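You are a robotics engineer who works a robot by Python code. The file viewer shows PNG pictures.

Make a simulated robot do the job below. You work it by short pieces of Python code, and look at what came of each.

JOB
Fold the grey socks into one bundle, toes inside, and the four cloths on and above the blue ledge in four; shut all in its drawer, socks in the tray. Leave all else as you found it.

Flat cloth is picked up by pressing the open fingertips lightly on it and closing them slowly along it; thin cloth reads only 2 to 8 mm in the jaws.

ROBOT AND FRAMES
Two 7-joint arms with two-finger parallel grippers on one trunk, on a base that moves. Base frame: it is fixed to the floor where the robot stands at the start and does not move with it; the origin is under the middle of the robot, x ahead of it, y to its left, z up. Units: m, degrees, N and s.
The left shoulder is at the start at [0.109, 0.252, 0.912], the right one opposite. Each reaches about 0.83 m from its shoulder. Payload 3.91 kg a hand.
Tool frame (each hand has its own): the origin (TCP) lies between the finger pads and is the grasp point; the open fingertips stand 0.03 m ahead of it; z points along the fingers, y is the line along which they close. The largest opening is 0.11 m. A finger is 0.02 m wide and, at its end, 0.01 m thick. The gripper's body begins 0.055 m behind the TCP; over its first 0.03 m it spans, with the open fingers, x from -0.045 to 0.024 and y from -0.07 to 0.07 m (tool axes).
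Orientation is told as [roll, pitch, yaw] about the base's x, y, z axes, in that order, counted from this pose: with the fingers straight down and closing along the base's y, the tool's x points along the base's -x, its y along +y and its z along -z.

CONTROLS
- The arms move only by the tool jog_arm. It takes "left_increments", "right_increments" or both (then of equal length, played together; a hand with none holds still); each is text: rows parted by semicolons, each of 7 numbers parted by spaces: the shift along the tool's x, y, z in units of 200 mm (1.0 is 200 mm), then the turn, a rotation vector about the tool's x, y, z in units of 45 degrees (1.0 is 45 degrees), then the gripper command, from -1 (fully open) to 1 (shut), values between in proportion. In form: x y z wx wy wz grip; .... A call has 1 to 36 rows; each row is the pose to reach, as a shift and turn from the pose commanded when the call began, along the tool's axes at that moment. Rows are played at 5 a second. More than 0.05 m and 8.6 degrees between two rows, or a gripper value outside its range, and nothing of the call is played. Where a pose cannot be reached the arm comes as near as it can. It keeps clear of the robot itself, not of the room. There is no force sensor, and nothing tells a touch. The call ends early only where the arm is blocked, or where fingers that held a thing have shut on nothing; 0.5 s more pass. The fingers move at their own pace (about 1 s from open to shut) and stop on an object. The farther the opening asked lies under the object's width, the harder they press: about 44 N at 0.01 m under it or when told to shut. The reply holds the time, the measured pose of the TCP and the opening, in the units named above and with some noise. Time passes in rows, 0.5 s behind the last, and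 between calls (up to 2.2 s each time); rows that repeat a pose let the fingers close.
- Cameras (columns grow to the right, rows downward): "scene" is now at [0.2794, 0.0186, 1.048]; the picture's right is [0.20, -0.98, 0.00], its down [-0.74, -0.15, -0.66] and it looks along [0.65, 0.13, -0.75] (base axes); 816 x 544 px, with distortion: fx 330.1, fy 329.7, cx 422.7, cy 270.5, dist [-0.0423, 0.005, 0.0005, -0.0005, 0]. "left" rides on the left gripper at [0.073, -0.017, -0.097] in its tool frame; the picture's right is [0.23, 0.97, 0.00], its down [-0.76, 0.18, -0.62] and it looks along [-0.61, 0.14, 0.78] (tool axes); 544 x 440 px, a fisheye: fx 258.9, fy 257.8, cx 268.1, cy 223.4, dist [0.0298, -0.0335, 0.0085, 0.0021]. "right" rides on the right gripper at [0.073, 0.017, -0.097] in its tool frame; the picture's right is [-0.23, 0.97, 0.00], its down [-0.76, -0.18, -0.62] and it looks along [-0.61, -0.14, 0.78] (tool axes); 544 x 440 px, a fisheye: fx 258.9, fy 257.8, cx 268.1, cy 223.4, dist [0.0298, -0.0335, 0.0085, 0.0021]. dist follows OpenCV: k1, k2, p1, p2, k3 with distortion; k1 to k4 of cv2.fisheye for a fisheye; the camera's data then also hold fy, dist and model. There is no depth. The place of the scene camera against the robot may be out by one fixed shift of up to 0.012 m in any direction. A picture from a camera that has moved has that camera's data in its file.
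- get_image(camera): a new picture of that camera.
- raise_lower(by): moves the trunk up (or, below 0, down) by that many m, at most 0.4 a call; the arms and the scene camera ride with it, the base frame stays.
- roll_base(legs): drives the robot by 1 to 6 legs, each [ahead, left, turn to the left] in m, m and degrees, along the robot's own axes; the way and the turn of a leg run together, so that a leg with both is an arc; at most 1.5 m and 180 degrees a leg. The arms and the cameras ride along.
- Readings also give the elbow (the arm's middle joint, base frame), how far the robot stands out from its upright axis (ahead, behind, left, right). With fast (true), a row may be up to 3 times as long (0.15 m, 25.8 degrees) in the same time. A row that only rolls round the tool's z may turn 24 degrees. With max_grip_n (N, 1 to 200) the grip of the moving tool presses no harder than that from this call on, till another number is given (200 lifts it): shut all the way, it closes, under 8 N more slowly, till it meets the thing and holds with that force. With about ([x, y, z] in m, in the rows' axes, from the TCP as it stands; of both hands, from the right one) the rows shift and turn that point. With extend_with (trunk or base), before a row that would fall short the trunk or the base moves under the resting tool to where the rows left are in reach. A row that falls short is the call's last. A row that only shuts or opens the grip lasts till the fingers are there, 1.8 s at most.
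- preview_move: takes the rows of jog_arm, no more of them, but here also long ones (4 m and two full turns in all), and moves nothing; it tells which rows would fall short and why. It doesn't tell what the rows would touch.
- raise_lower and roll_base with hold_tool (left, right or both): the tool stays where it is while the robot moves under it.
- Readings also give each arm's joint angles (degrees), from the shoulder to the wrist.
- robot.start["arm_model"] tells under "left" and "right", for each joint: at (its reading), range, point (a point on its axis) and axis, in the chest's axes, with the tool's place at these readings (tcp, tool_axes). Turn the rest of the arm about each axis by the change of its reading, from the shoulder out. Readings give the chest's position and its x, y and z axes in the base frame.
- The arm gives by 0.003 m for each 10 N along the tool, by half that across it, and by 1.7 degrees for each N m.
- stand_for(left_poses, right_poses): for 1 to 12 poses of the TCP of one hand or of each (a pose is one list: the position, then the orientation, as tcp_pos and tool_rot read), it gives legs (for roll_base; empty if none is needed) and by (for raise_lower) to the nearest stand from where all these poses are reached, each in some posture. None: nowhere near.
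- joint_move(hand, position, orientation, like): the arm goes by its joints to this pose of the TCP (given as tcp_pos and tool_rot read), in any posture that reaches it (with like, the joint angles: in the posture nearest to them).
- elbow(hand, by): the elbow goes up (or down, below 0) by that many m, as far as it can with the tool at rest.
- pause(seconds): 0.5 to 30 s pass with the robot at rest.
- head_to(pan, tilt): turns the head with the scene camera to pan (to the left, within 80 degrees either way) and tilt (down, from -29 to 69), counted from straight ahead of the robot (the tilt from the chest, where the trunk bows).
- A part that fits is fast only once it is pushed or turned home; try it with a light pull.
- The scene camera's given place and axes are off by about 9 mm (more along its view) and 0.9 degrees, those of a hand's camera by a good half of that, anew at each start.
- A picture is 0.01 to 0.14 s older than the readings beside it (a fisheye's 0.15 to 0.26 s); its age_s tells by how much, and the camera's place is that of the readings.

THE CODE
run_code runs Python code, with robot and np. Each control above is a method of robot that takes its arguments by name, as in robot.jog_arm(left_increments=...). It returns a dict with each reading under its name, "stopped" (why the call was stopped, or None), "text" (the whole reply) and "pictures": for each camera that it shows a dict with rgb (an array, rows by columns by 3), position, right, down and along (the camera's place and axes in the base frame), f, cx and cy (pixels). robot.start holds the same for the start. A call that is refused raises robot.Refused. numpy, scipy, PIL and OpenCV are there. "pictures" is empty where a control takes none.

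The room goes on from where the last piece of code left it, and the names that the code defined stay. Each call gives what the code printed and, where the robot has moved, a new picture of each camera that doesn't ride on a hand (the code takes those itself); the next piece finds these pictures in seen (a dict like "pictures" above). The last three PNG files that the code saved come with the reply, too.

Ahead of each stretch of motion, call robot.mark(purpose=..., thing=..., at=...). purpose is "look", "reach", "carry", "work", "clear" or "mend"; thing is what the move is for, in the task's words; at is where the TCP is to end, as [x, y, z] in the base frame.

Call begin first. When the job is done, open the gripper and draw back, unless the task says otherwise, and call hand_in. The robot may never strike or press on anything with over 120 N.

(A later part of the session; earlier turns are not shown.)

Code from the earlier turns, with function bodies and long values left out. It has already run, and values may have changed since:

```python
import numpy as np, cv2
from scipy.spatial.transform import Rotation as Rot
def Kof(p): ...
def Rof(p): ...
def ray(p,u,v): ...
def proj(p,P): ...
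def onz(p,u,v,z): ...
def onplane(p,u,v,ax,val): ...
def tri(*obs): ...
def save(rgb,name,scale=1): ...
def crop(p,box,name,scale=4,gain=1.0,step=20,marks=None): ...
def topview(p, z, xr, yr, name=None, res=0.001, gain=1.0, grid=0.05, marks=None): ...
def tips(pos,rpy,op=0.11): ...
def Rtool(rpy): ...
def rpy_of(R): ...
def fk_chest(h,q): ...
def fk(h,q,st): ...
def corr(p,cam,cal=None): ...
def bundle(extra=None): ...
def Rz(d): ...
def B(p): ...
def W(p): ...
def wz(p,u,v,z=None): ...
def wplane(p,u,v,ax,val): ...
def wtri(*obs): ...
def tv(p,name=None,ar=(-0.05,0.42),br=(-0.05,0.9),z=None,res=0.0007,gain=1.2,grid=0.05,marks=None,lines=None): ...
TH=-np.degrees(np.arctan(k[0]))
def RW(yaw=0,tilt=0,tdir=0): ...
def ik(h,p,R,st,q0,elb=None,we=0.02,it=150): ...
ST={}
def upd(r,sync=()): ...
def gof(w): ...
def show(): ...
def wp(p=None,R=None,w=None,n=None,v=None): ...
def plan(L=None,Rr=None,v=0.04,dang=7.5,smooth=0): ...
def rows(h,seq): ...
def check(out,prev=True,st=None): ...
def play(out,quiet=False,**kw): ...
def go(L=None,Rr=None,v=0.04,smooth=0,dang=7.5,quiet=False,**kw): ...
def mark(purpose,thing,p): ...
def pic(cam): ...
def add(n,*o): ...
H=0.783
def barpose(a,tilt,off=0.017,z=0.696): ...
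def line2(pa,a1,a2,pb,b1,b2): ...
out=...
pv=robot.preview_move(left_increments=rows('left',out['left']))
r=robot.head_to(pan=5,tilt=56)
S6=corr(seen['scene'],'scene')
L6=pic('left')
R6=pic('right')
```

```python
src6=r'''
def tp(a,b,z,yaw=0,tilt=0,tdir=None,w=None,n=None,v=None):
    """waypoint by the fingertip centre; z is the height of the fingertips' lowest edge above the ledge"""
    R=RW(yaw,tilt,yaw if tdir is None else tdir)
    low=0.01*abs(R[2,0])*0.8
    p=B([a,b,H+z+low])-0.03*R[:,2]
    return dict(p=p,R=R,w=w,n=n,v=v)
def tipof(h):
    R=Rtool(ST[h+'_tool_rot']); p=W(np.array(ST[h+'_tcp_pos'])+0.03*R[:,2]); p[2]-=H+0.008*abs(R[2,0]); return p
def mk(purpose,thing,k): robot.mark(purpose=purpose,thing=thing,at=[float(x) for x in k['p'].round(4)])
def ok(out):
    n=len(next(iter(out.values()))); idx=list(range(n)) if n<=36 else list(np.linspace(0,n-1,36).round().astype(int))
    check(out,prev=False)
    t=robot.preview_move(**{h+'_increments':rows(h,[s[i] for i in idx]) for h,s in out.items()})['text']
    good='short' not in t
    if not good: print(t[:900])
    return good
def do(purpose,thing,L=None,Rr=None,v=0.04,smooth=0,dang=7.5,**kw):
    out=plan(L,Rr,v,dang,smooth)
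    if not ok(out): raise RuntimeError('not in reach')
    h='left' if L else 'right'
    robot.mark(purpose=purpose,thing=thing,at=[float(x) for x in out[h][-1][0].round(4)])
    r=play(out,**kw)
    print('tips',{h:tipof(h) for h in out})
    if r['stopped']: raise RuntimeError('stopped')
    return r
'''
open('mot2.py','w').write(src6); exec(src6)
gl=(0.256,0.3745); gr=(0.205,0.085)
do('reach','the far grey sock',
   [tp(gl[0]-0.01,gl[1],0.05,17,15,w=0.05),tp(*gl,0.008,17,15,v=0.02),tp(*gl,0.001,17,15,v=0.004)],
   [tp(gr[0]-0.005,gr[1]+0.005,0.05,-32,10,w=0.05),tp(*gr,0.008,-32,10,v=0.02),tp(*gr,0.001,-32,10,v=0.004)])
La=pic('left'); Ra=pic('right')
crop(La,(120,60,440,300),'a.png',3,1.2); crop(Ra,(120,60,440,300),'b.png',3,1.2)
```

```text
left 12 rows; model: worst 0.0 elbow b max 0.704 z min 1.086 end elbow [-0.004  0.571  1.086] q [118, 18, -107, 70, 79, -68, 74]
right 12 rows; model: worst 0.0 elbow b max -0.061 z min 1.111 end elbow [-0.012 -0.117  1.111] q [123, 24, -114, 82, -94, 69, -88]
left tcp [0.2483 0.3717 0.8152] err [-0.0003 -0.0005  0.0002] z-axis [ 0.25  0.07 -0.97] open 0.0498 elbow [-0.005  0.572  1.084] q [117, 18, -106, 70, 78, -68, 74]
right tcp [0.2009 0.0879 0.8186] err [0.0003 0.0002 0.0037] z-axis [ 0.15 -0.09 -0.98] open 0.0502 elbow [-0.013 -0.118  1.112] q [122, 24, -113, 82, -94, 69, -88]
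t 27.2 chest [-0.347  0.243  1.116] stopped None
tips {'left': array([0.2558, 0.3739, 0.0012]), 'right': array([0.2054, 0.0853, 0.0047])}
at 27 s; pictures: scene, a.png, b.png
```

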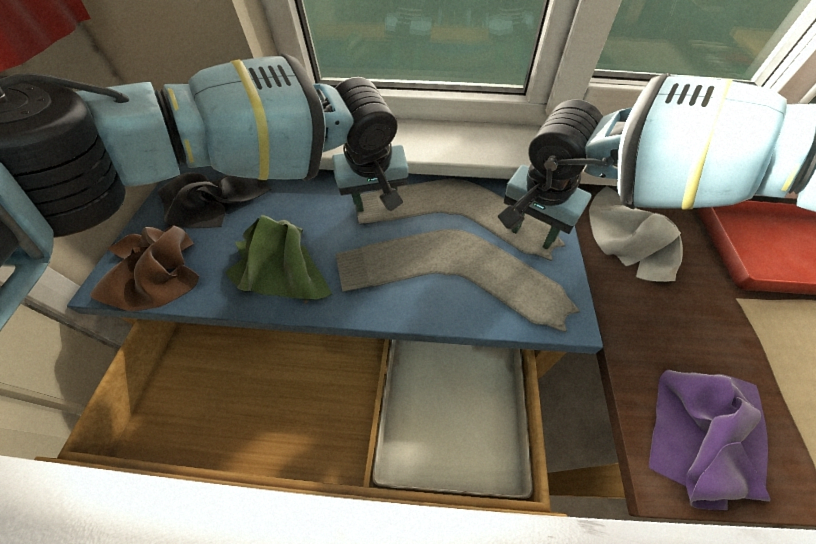

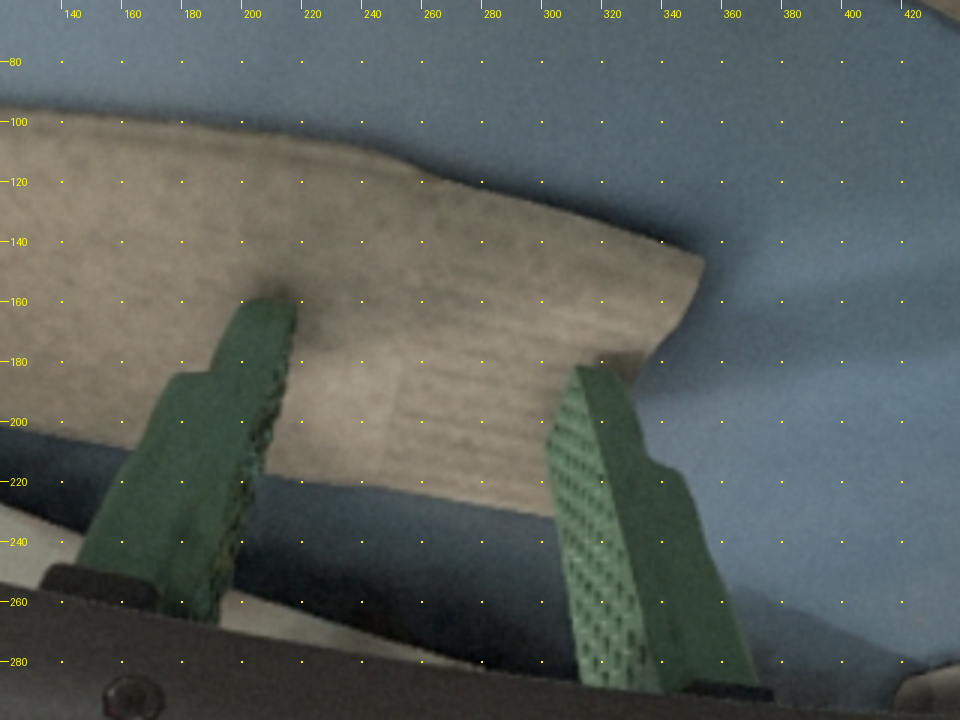

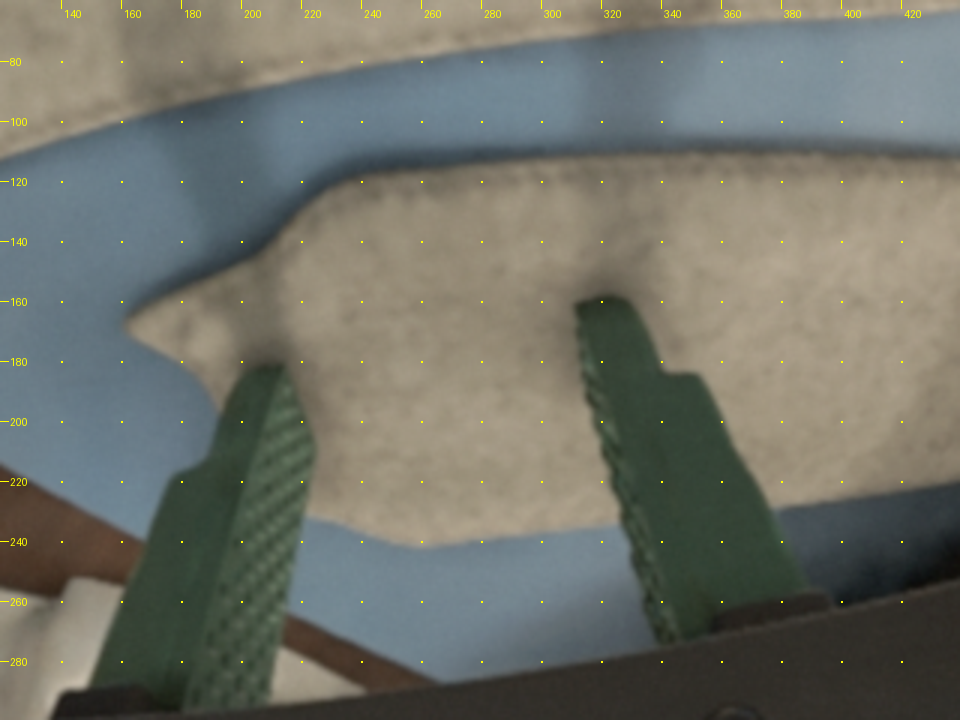

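```python
do('reach','the far grey sock',[tp(*gl,-0.002,17,15,n=1),wp(w=0.0,n=7)],[tp(*gr,0.0022,-32,10,n=1),wp(w=0.0,n=7)],max_grip_n=20)
La=pic('left'); Ra=pic('right')
crop(La,(120,60,440,300),'a.png',3,1.2); crop(Ra,(120,60,440,300),'b.png',3,1.2)
```

```text
left 8 rows; model: worst 0.0 elbow b max 0.57 z min 1.082 end elbow [-0.005  0.57   1.082] q [117, 18, -106, 70, 78, -68, 74]
right 8 rows; model: worst 0.0 elbow b max -0.117 z min 1.111 end elbow [-0.013 -0.117  1.111] q [122, 24, -113, 81, -94, 69, -88]
left tcp [0.2486 0.3721 0.813 ] err [-0.     -0.0001  0.001 ] z-axis [ 0.25  0.07 -0.97] open 0.0033 elbow [-0.004  0.572  1.082] q [116, 18, -106, 70, 78, -68, 74]
right tcp [0.2011 0.0888 0.8186] err [0.0005 0.001  0.0025] z-axis [ 0.15 -0.08 -0.99] open 0.005 elbow [-0.013 -0.117  1.111] q [122, 24, -113, 82, -94, 69, -88]
t 40.4 chest [-0.347  0.243  1.116] stopped None
tips {'left': array([ 0.2561,  0.3743, -0.001 ]), 'right': array([0.2056, 0.0863, 0.0047])}
at 40 s; pictures: scene, a.png, b.png
```

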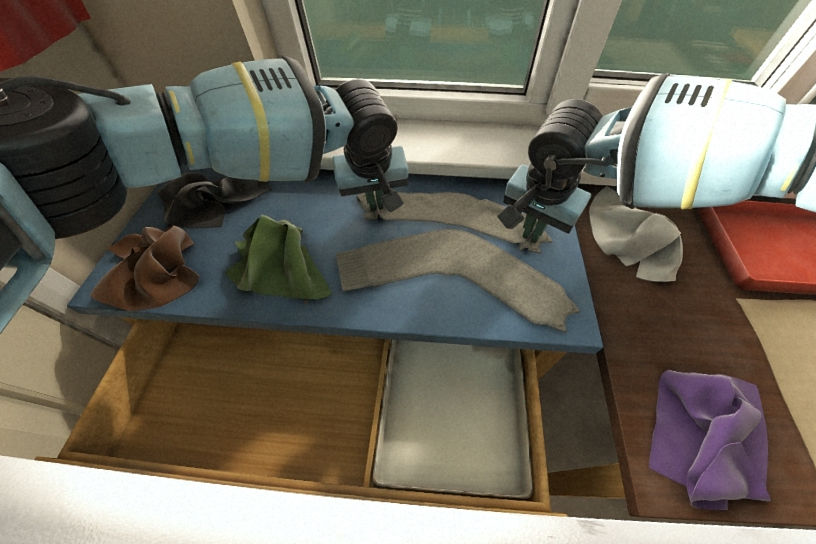

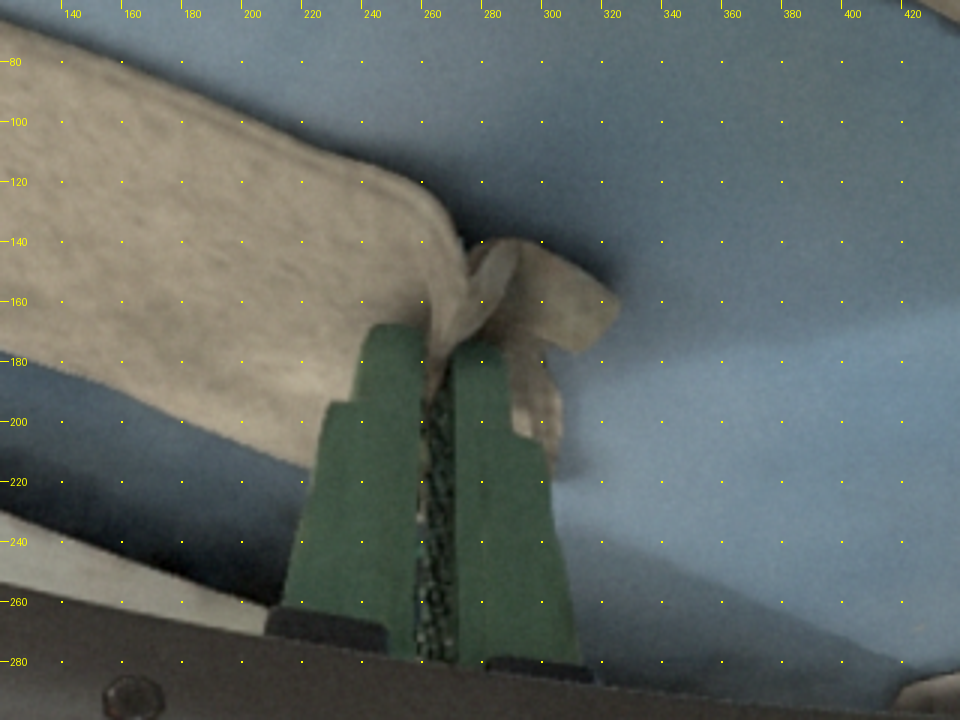

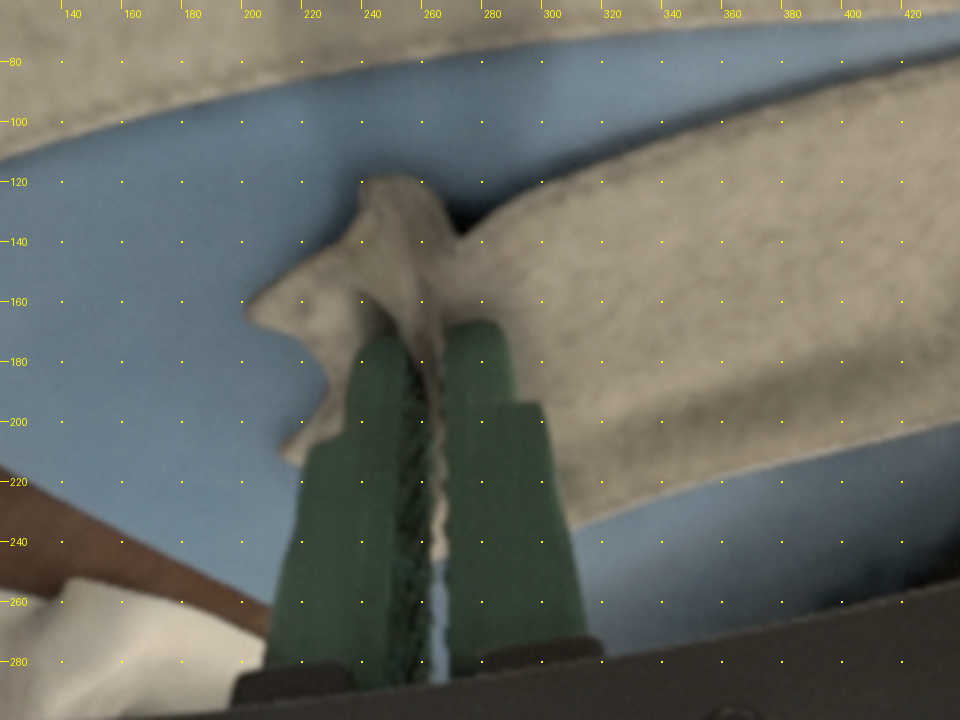

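```python
ul=np.array([0.29,-0.957]); ur=np.array([0.535,0.845])
tl=np.array(gl)+[-0.144,0.001]+0.023*ul; tr=np.array(gr)+[-0.132,-0.001]+0.023*ur
print(tl,tr)
do('carry','the far grey sock',
   [tp(tl[0]+0.135,tl[1]+0.008,0.05,17,15),tp(tl[0]+0.09,tl[1]+0.003,0.10,17,15),tp(tl[0]+0.04,tl[1],0.105,17,15)],
   [tp(tr[0]+0.125,tr[1]-0.008,0.053,-32,10),tp(tr[0]+0.085,tr[1]-0.003,0.10,-32,10),tp(tr[0]+0.04,tr[1],0.108,-32,10)],v=0.025,smooth=1)
La=pic('left'); Ra=pic('right'); Sa=pic('scene')
crop(La,(0,0,544,320),'a.png',2,1.2,step=40); crop(Ra,(0,0,544,320),'b.png',2,1.2,step=40); crop(Sa,(300,130,620,360),'c.png',3,1.2)
```

```text
[0.1187 0.3535] [0.0853 0.1034]
left 9 rows; model: worst 0.0 elbow b max 0.615 z min 1.091 end elbow [-0.021  0.615  1.15 ] q [129, 26, -103, 99, 82, -80, 91]
right 9 rows; model: worst 0.0 elbow b max -0.115 z min 1.119 end elbow [-0.034 -0.149  1.177] q [135, 30, -109, 104, -89, 79, -75]
left tcp [0.1509 0.3513 0.9198] err [-0.0003  0.0001  0.0008] z-axis [ 0.25  0.07 -0.97] open 0.0033 elbow [-0.021  0.616  1.152] q [129, 26, -103, 99, 82, -80, 91]
right tcp [0.1205 0.106  0.9217] err [-0.0004 -0.0002 -0.0002] z-axis [ 0.15 -0.09 -0.98] open 0.0046 elbow [-0.034 -0.15   1.177] q [135, 30, -109, 104, -89, 78, -75]
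t 42.7 chest [-0.346  0.243  1.115] stopped None
tips {'left': array([0.1583, 0.3535, 0.1058]), 'right': array([0.1249, 0.1033, 0.1078])}
at 43 s; pictures: scene, a.png, b.png, c.png
```

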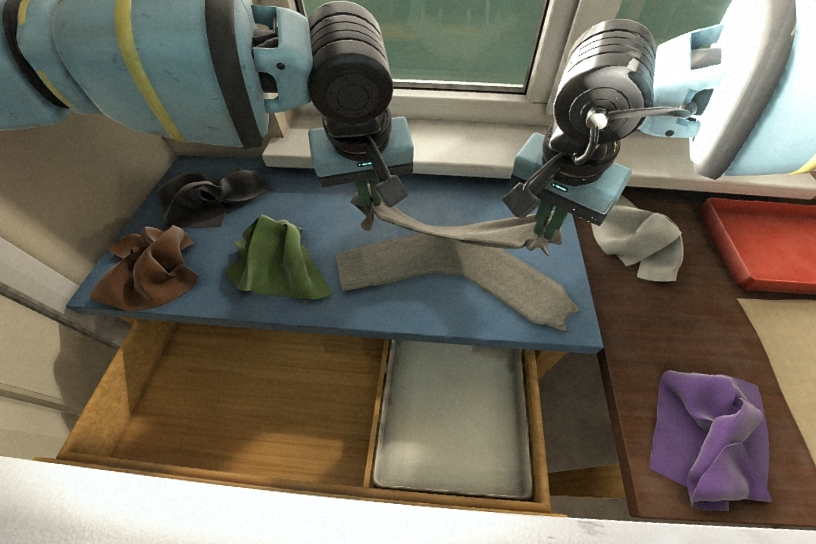

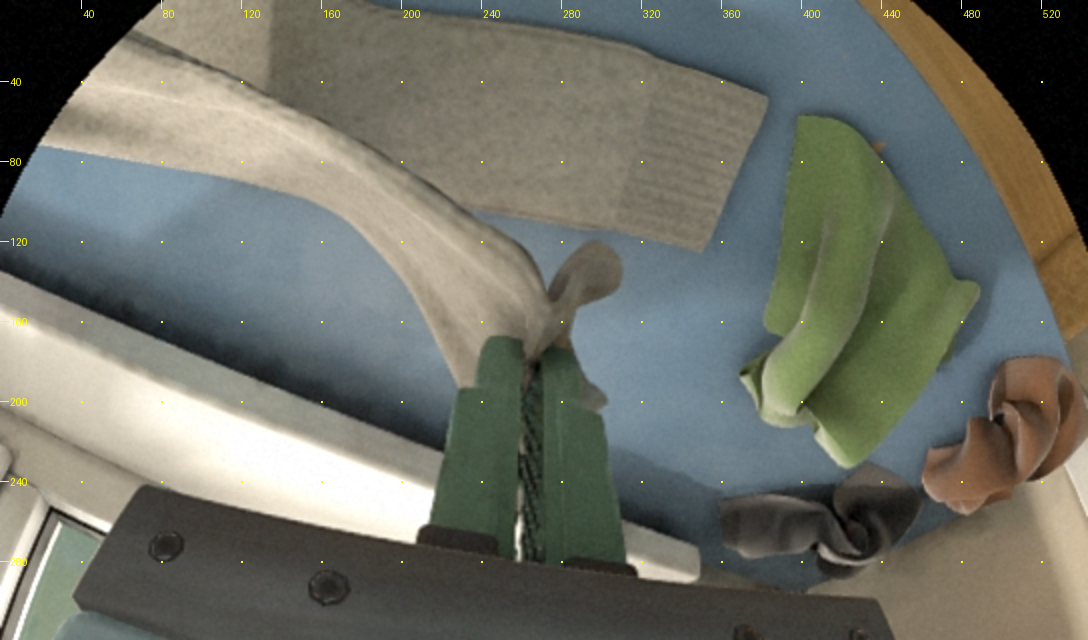

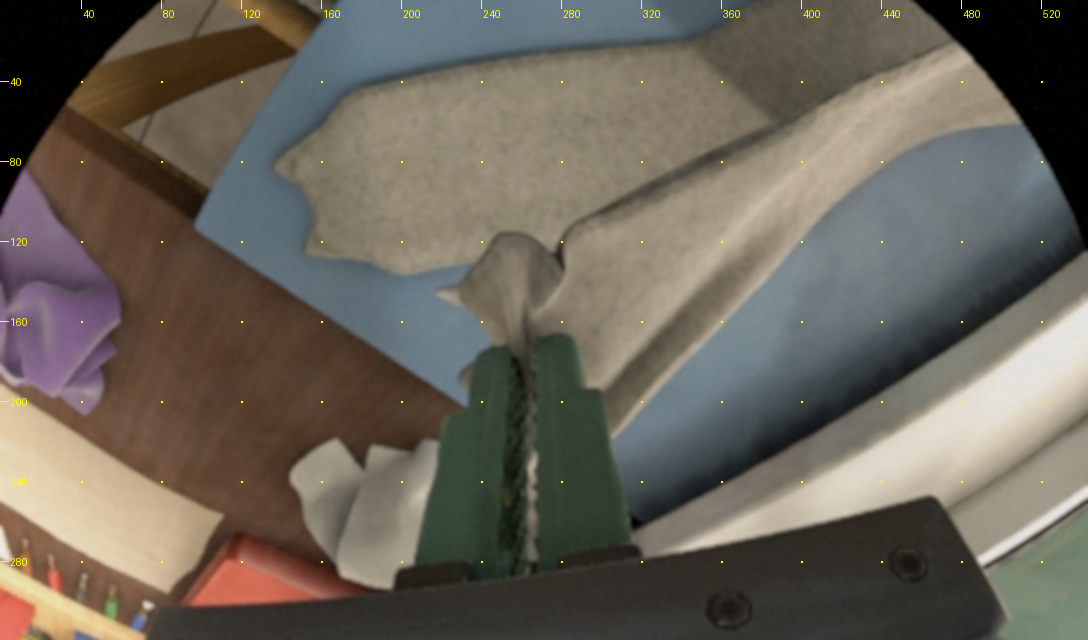

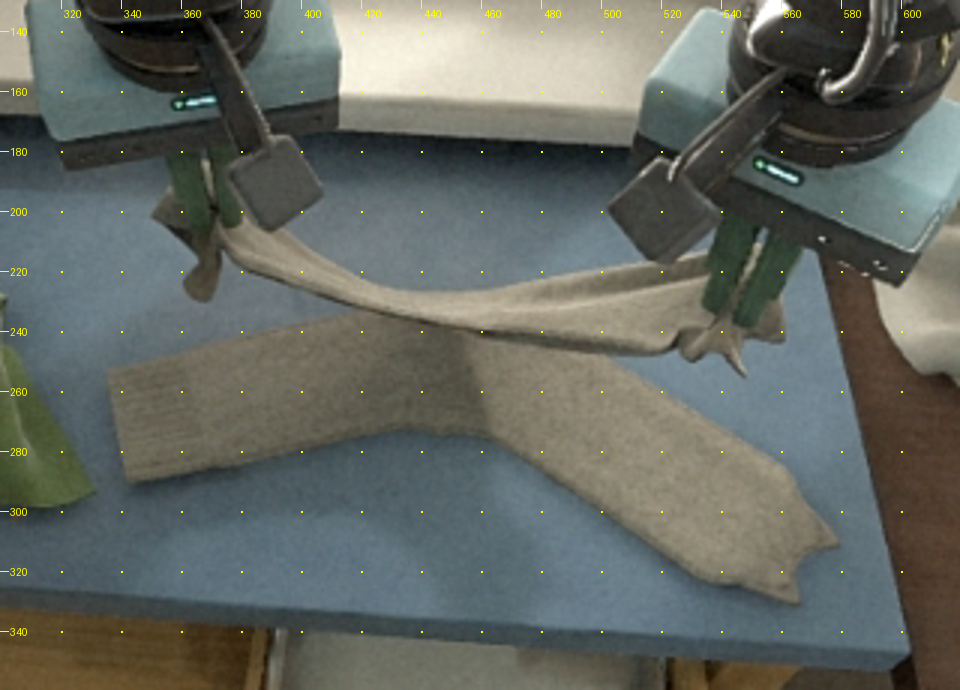

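```python
do('carry','the far grey sock',
   [tp(tl[0]+0.018,tl[1],0.065,17,15),tp(tl[0]+0.004,tl[1],0.028,17,15),tp(*tl,0.004,17,15,v=0.012),tp(*(tl-0.023*ul),0.004,17,15,w=0.05,n=4)],
   [tp(tr[0]+0.018,tr[1],0.07,-32,10),tp(tr[0]+0.004,tr[1],0.033,-32,10),tp(*tr,0.0095,-32,10,v=0.012),tp(*(tr-0.023*ur),0.0095,-32,10,w=0.05,n=4)],v=0.02)
La=pic('left'); Ra=pic('right'); Sa=pic('scene')
crop(La,(0,0,544,320),'a.png',2,1.2,step=40); crop(Ra,(0,0,544,320),'b.png',2,1.2,step=40); tv(Sa,'c.png',ar=(-0.02,0.3),br=(-0.02,0.5),res=0.0005)
```

```text
left 12 rows; model: worst 0.0 elbow b max 0.637 z min 1.102 end elbow [-0.027  0.637  1.104] q [121, 30, -110, 109, 69, -73, 101]
right 12 rows; model: worst 0.0 elbow b max -0.15 z min 1.13 end elbow [-0.036 -0.169  1.132] q [127, 33, -117, 114, -103, 71, -64]
left tcp [0.1047 0.3732 0.818 ] err [ 0.0001 -0.0001 -0.    ] z-axis [ 0.24  0.07 -0.97] open 0.0505 elbow [-0.027  0.638  1.106] q [122, 30, -111, 109, 70, -73, 101]
right tcp [0.0684 0.087  0.8235] err [-0.0002  0.0002  0.0001] z-axis [ 0.15 -0.09 -0.98] open 0.0498 elbow [-0.036 -0.17   1.131] q [127, 33, -116, 115, -103, 71, -64]
t 45.9 chest [-0.346  0.243  1.114] stopped None
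tips {'left': array([0.112 , 0.3753, 0.004 ]), 'right': array([0.0729, 0.0843, 0.0096])}
at 46 s; pictures: scene, a.png, b.png, c.png
```

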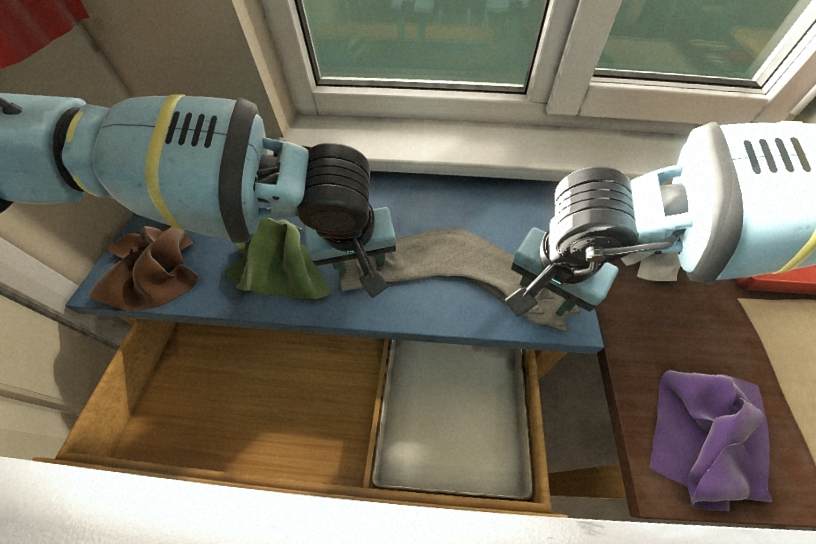

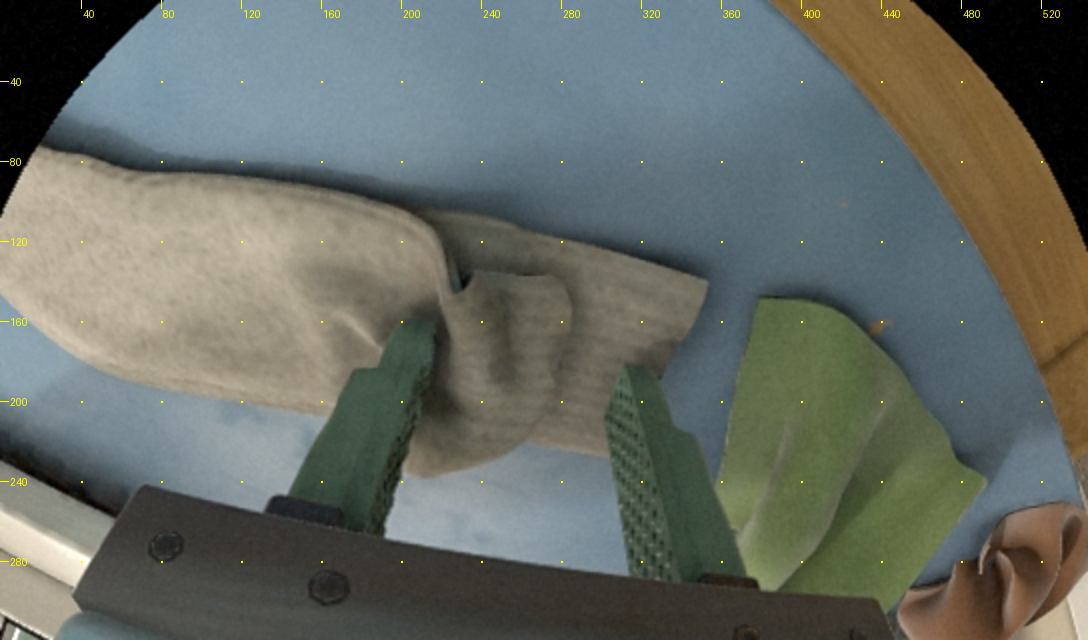

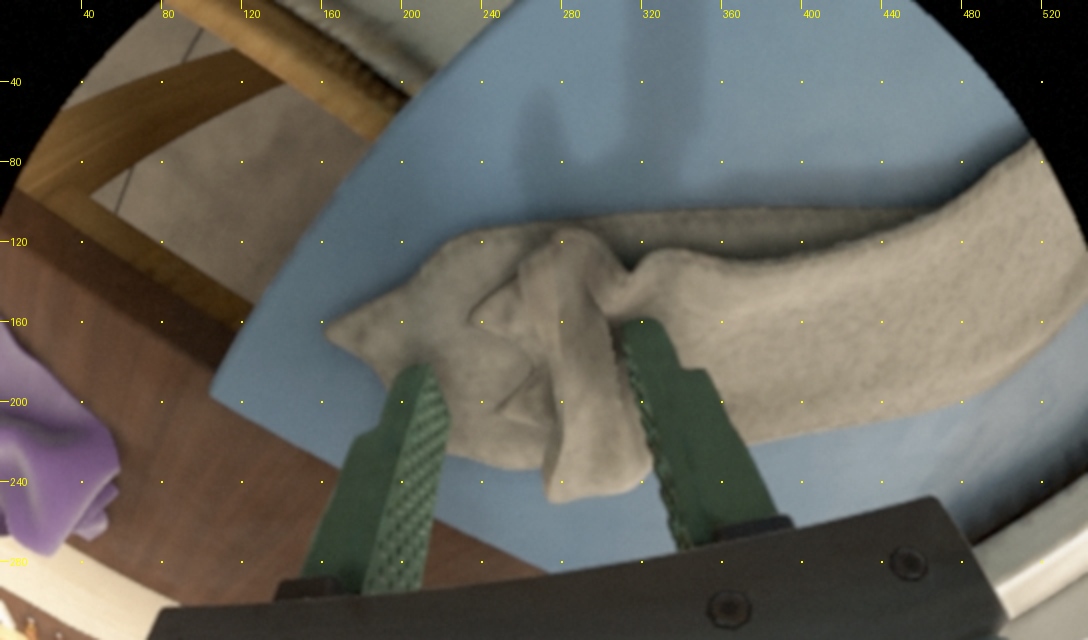

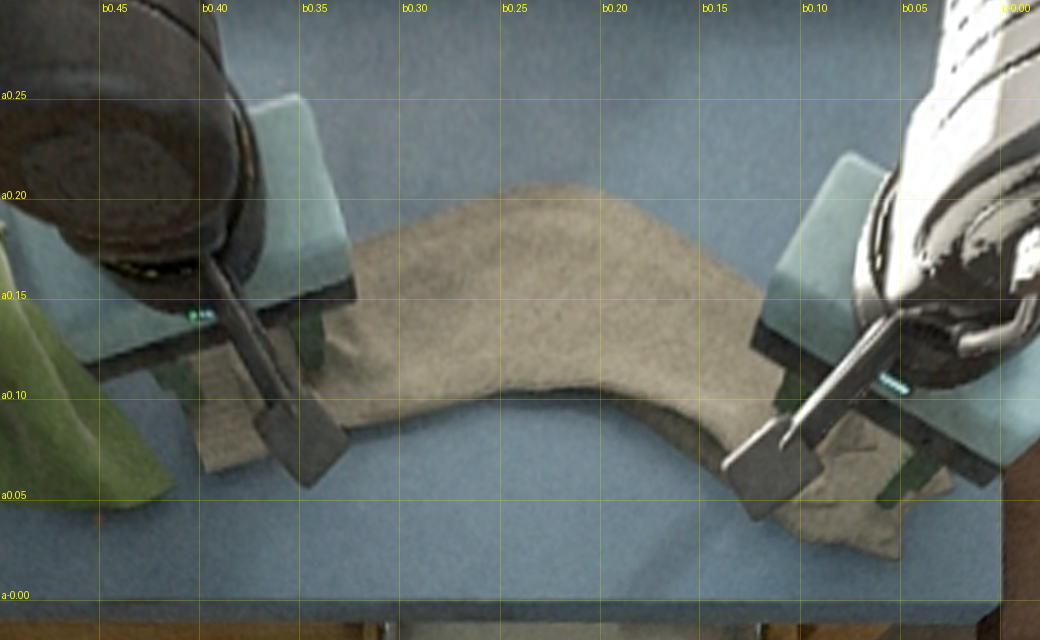

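```python
src7=r'''
def tp(a,b,z,yaw=0,tilt=0,tdir=None,w=None,n=None,v=None,roll=0):
    R=RW(yaw,tilt,yaw if tdir is None else tdir)@Rot.from_euler('x',roll,degrees=True).as_matrix()
    low=0.01*abs(R[2,0])*0.8
    p=B([a,b,H+z+low])-0.03*R[:,2]
    return dict(p=p,R=R,w=w,n=n,v=v)
def hands(box=(0,0,544,320),sc=2):
    global La,Ra
    La=pic('left'); Ra=pic('right'); crop(La,box,'a.png',sc,1.2,step=40); crop(Ra,box,'b.png',sc,1.2,step=40)
'''
open('mot2.py','a').write(src7); exec(src7)
l0=tl-0.023*ul; r0=tr-0.023*ur
do('reach','both grey socks at toe and cuff',
   [tp(*l0,-0.002,17,15,roll=2.5,n=2),tp(*(l0+0.022*ul),-0.001,17,15,roll=2.5,w=0.0,n=6),wp(n=1)],
   [tp(*r0,0.004,-32,10,roll=-2.5,n=2),tp(*(r0+0.021*ur),0.005,-32,10,roll=-2.5,w=0.0,n=6),wp(n=1)])
hands((120,60,440,300),3)
```

```text
left 9 rows; model: worst 0.0 elbow b max 0.645 z min 1.099 end elbow [-0.022  0.626  1.099] q [120, 28, -110, 107, 69, -71, 101]
right 9 rows; model: worst 0.0 elbow b max -0.16 z min 1.126 end elbow [-0.031 -0.16   1.126] q [126, 32, -116, 112, -104, 69, -64]
left tcp [0.1104 0.3529 0.8146] err [-0.0001 -0.0005  0.0016] z-axis [ 0.26  0.03 -0.96] open 0.0069 elbow [-0.022  0.627  1.098] q [120, 28, -110, 107, 69, -71, 101]
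right tcp [0.0786 0.1037 0.8197] err [-0.0006  0.0003  0.0008] z-axis [ 0.17 -0.05 -0.98] open 0.0079 elbow [-0.031 -0.159  1.13 ] q [127, 31, -117, 113, -104, 68, -64]
t 48.7 chest [-0.346  0.243  1.114] stopped None
tips {'left': array([0.1183, 0.3538, 0.0006]), 'right': array([0.0838, 0.1022, 0.0058])}
at 49 s; pictures: scene, a.png, b.png
```

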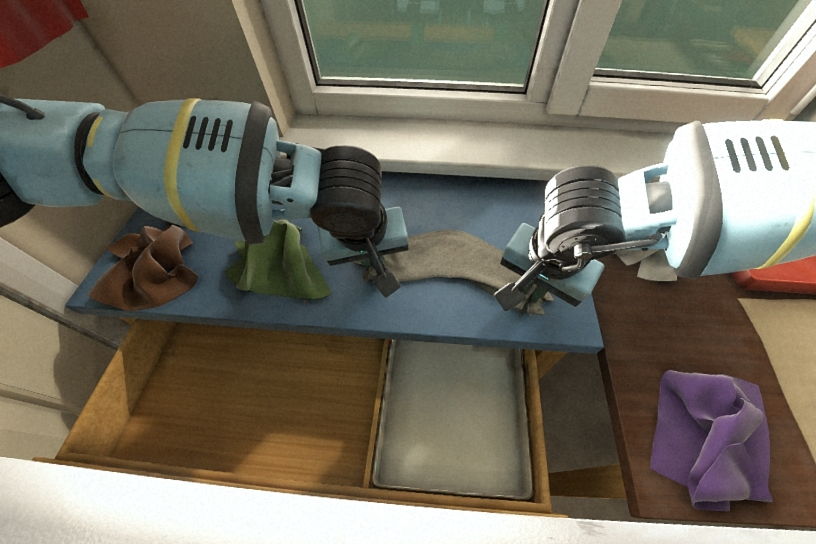

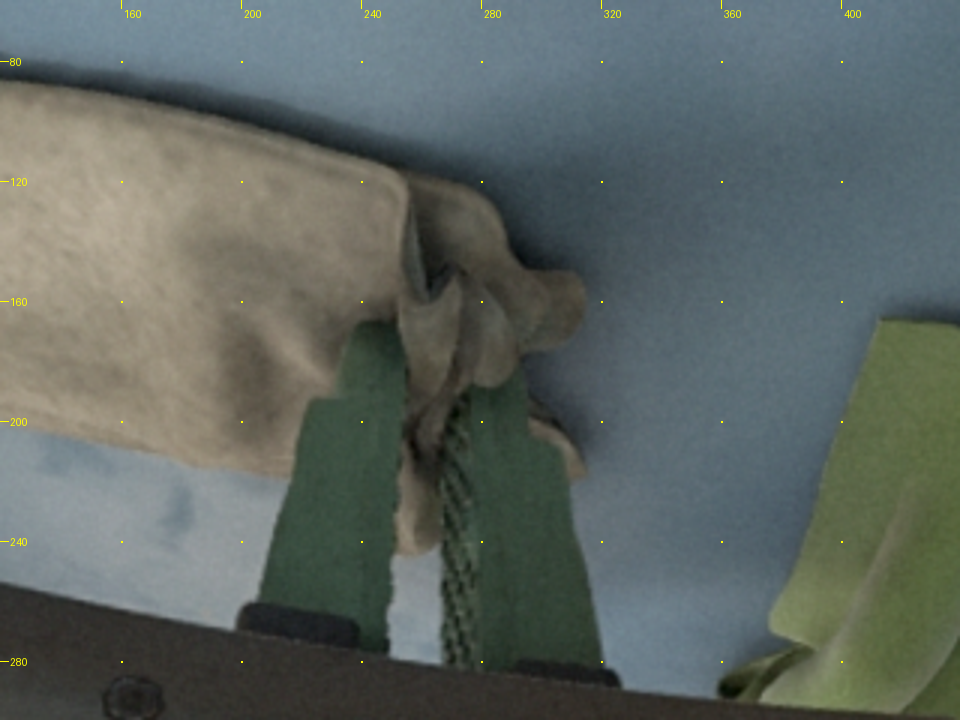

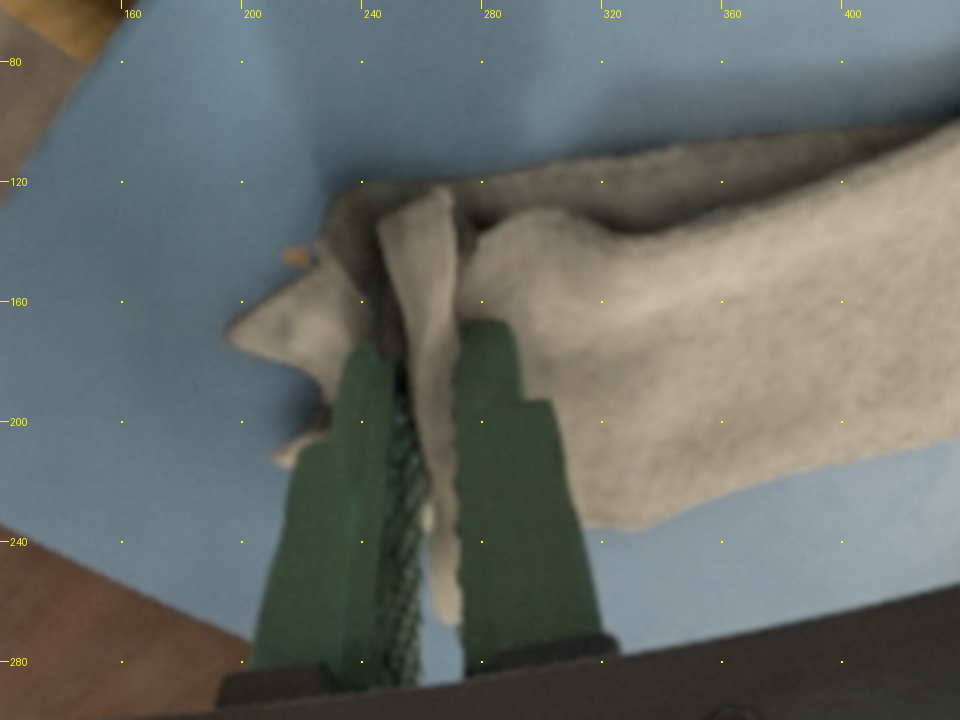

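```python
lp=l0+0.022*ul
do('work','the toes of the grey socks',
   [tp(*lp,0.002,17,15,roll=6),tp(*lp,0.003,17,15,roll=10),tp(*lp,0.003,17,15,roll=14),tp(*lp,0.003,17,15,roll=15)],
   [tp(0.093,0.117,0.043,-32,10,roll=-5),tp(0.118,0.163,0.066,-30,10,roll=-12),tp(0.143,0.209,0.05,-27,10,roll=-18),tp(0.152,0.227,0.02,-25,10,roll=-20)],v=0.02,smooth=1)
hands(); Sa=pic('scene'); crop(Sa,(300,160,620,360),'c.png',3,1.2)
```

```text
left 11 rows; model: worst 0.0 elbow b max 0.671 z min 1.087 end elbow [-0.046  0.671  1.087] q [118, 37, -108, 112, 63, -60, 99]
right 11 rows; model: worst 0.0 elbow b max -0.102 z min 1.108 end elbow [-0.008 -0.102  1.108] q [122, 21, -110, 98, -107, 54, -72]
left tcp [0.1097 0.3599 0.8167] err [0.0007 0.0002 0.0006] z-axis [ 0.32 -0.17 -0.93] open 0.0069 elbow [-0.045  0.671  1.089] q [118, 37, -108, 112, 63, -60, 100]
right tcp [0.1432 0.2198 0.8322] err [0.     0.0001 0.    ] z-axis [ 0.3   0.24 -0.92] open 0.0073 elbow [-0.008 -0.104  1.103] q [121, 21, -108, 98, -108, 55, -72]
t 51.6 chest [-0.346  0.243  1.116] stopped None
tips {'left': array([0.1192, 0.3547, 0.0036]), 'right': array([0.1521, 0.2271, 0.0201])}
at 52 s; pictures: scene, a.png, b.png, c.png
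```

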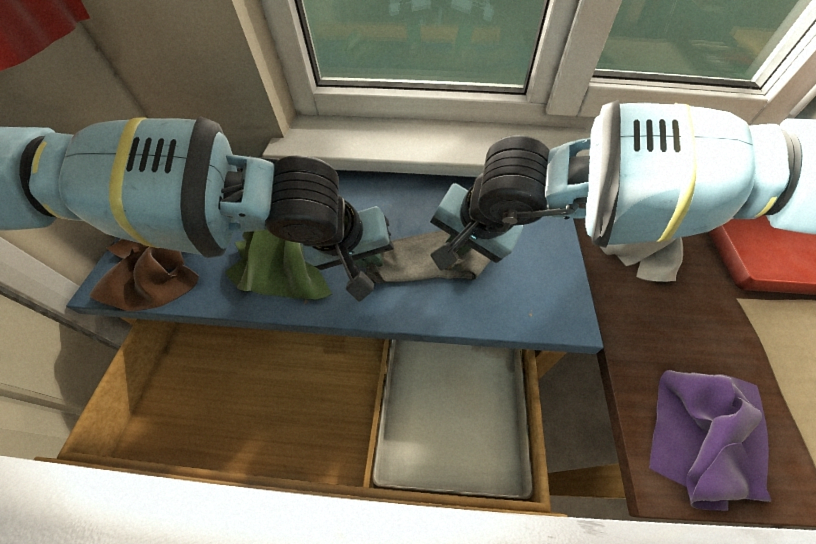

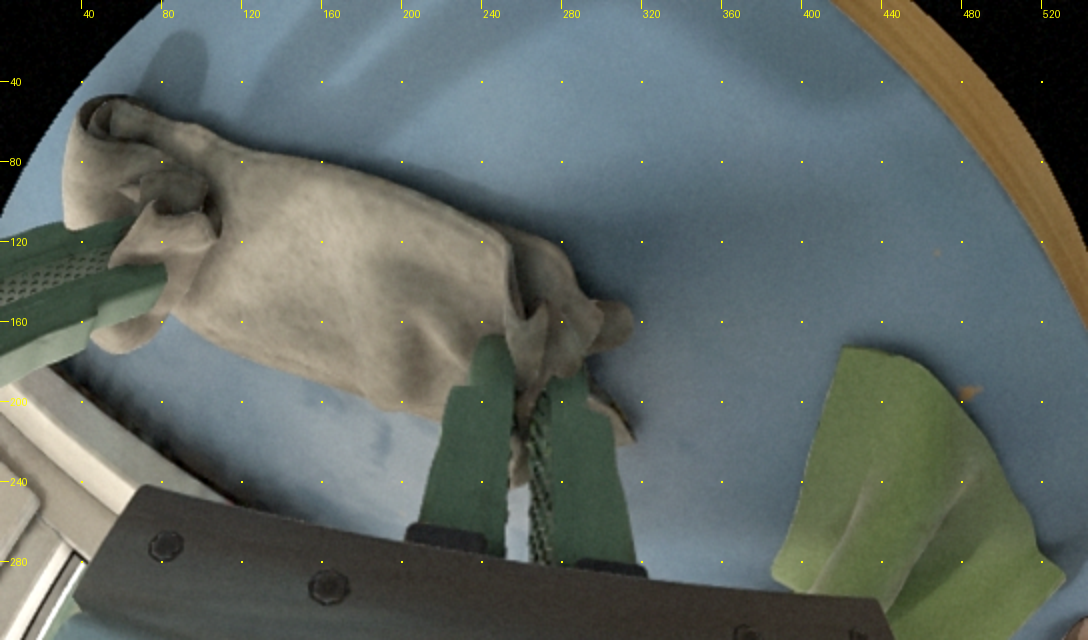

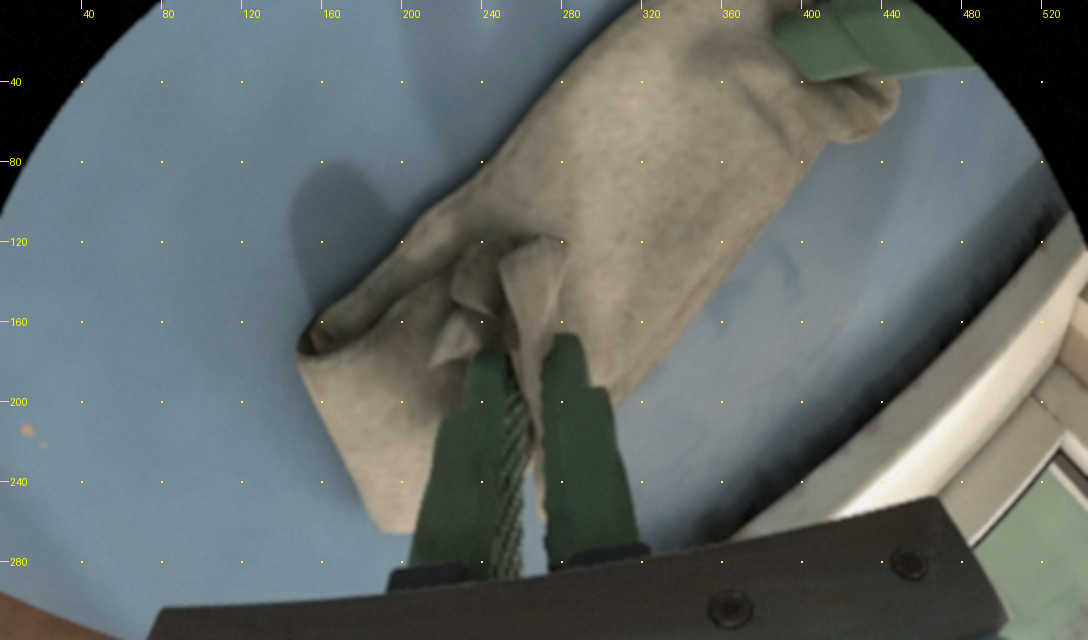

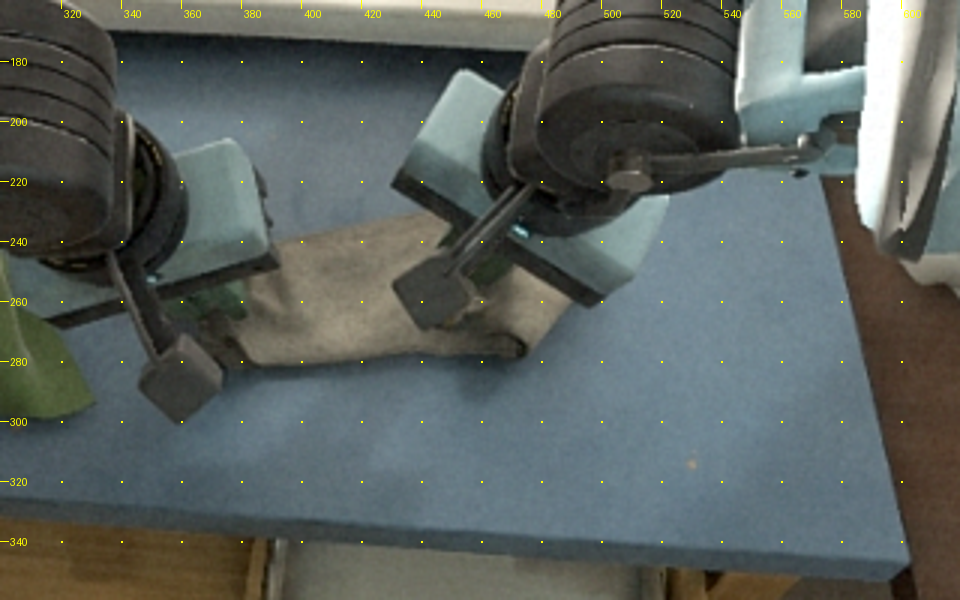

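```python
do('clear','the toes of the grey socks',None,
   [tp(0.153,0.229,0.024,-25,10,roll=-20,w=0.03,n=3),tp(0.14,0.205,0.07,-25,10,roll=-20),tp(0.10,0.08,0.11,-20,10,roll=-20,w=0.05)],v=0.035,smooth=1)
hands(); Sa=pic('scene'); tv(Sa,'c.png',ar=(0.02,0.28),br=(0.08,0.45),res=0.0004,z=H+0.008,grid=0.02)
```

```text
right 9 rows; model: worst 0.0 elbow b max -0.103 z min 1.104 end elbow [-0.1   -0.249  1.15 ] q [132, 51, -107, 120, -97, 60, -90]
left tcp [0.1094 0.3597 0.8165] err [0.0005 0.     0.0004] z-axis [ 0.32 -0.17 -0.93] open 0.0069 elbow [-0.045  0.671  1.089] q [118, 37, -108, 112, 63, -60, 100]
right tcp [0.0914 0.0723 0.9223] err [-0.0005  0.0002  0.0001] z-axis [ 0.27  0.27 -0.92] open 0.0505 elbow [-0.1   -0.249  1.15 ] q [133, 51, -107, 121, -97, 60, -90]
t 53.9 chest [-0.346  0.243  1.115] stopped None
tips {'right': array([0.0995, 0.0803, 0.1102])}
at 54 s; pictures: scene, a.png, b.png, c.png
```

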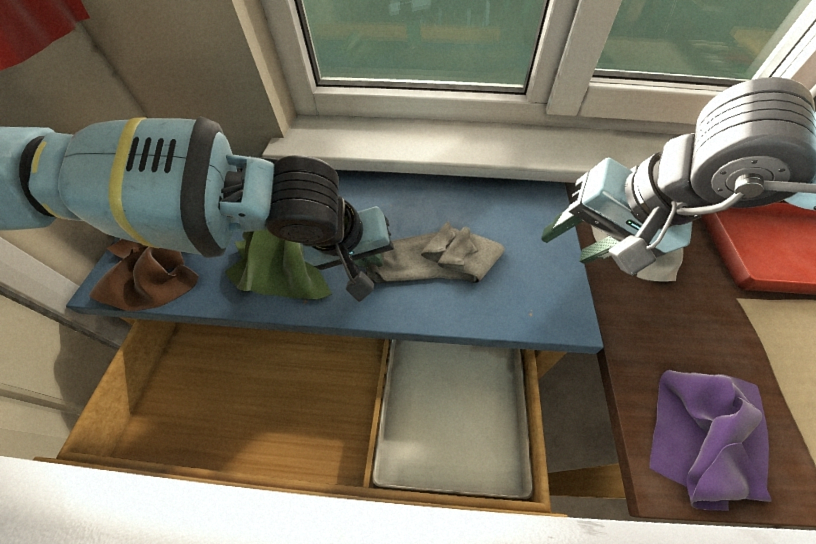

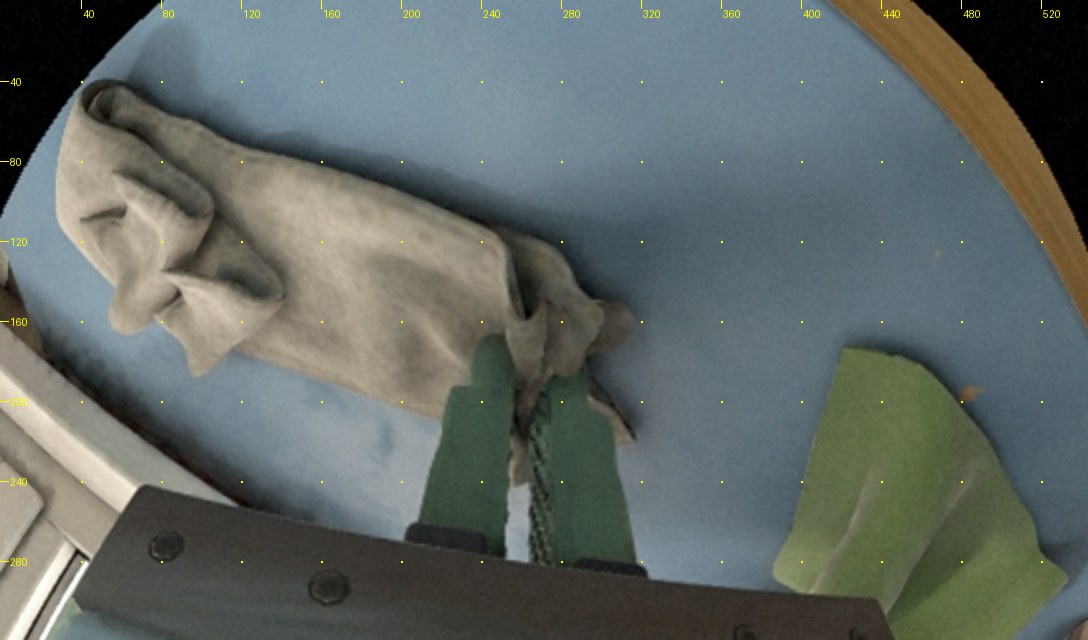

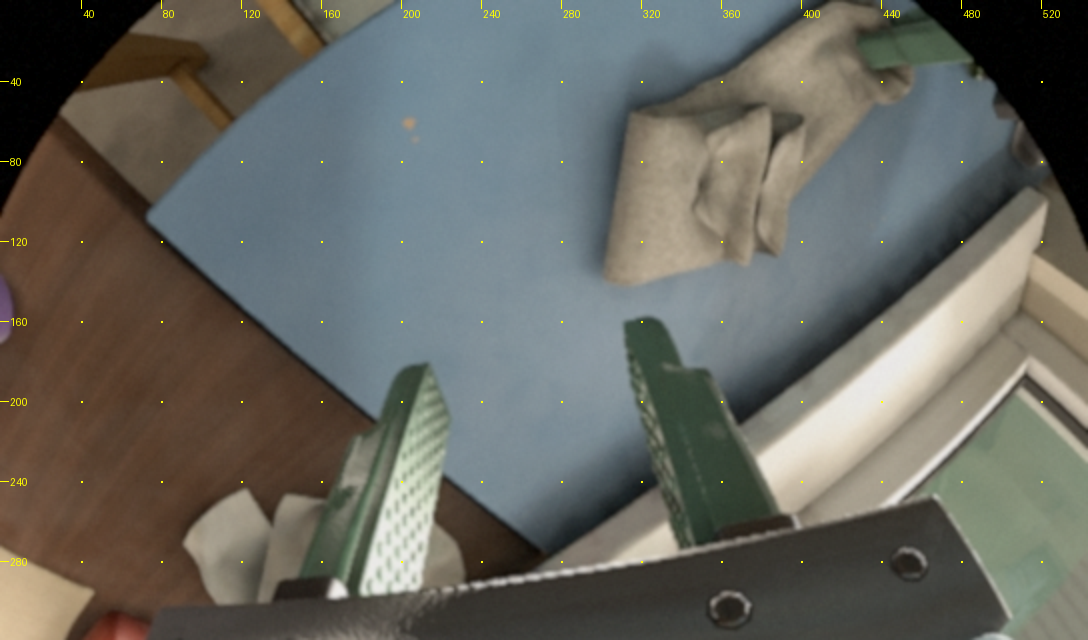

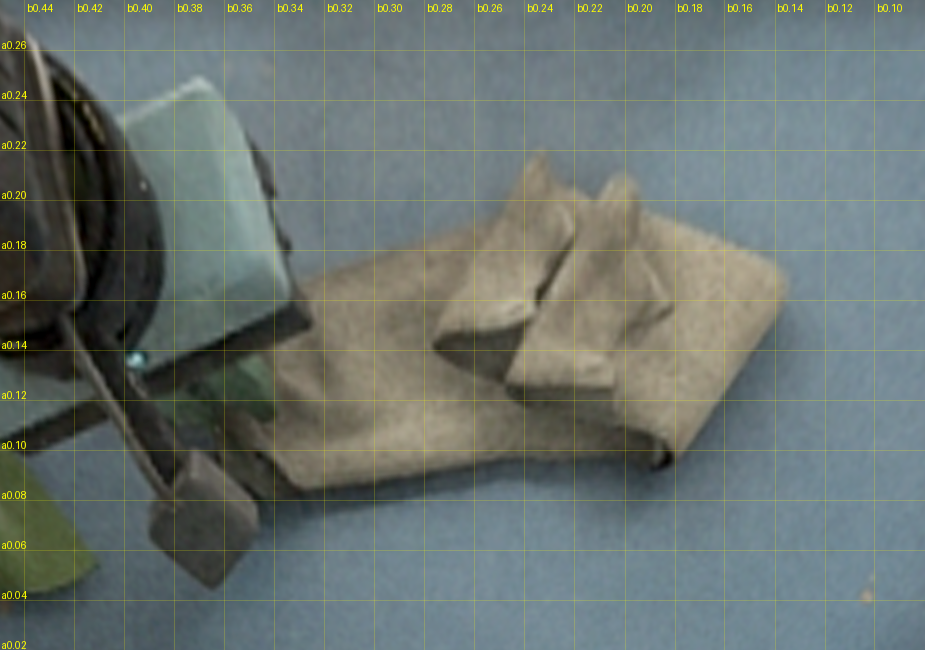

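```python
do('work','the cuffs of the grey socks',
   [tp(0.125,0.337,0.05,15,12,roll=10),tp(0.143,0.262,0.083,10,10,roll=-5),tp(0.153,0.20,0.058,6,8,roll=-18),tp(0.156,0.17,0.026,4,8,roll=-26)],
   [tp(0.09,0.03,0.12,-5,5,roll=-12),tp(0.08,-0.04,0.13,15,0,roll=-6),tp(0.08,-0.09,0.13,35,0),tp(0.08,-0.10,0.13,50,0)],v=0.022,smooth=1)
hands(); Sa=pic('scene'); crop(Sa,(330,160,620,360),'c.png',3,1.2)
```

```text
left 15 rows; model: worst 0.066 elbow b max 0.662 z min 1.058 end elbow [-0.032  0.349  1.058] q [112, -21, -102, 31, 76, -99, 65]
right 15 rows; model: worst 0.0001 elbow b max -0.254 z min 1.122 end elbow [-0.158 -0.296  1.122] q [126, 64, -93, 109, -87, 92, -170]
left hand would fall short: row 13, 14, 15 (row 13: the arm would meet the robot's body; short by 0.008 m and 1.0 degrees; no clear posture reaches the last pose from here; it does with the base 0.0 m ahead and -0.1 to the left; it does with the tool turned by [-29.0, -6.0, -4.0] degrees about the base axes; with extend_with the robot looks for a place from which the rows are in reach)
right hand would fall short: row 14, 15 (row 14: joint 7 at its end (1 is at the shoulder); short by 0.004 m and 6.0 degrees; another posture of the arm reaches the last pose; with extend_with the robot looks for a place from which the rows are in reach)
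Traceback (most recent call last):
  File "code32", line 2, in <module>
    do('work','the cuffs of the grey socks',
    ~~^^^^^^^^^^^^^^^^^^^^^^^^^^^^^^^^^^^^^^
RuntimeError: not in reach
at 54 s; pictures: scene
```

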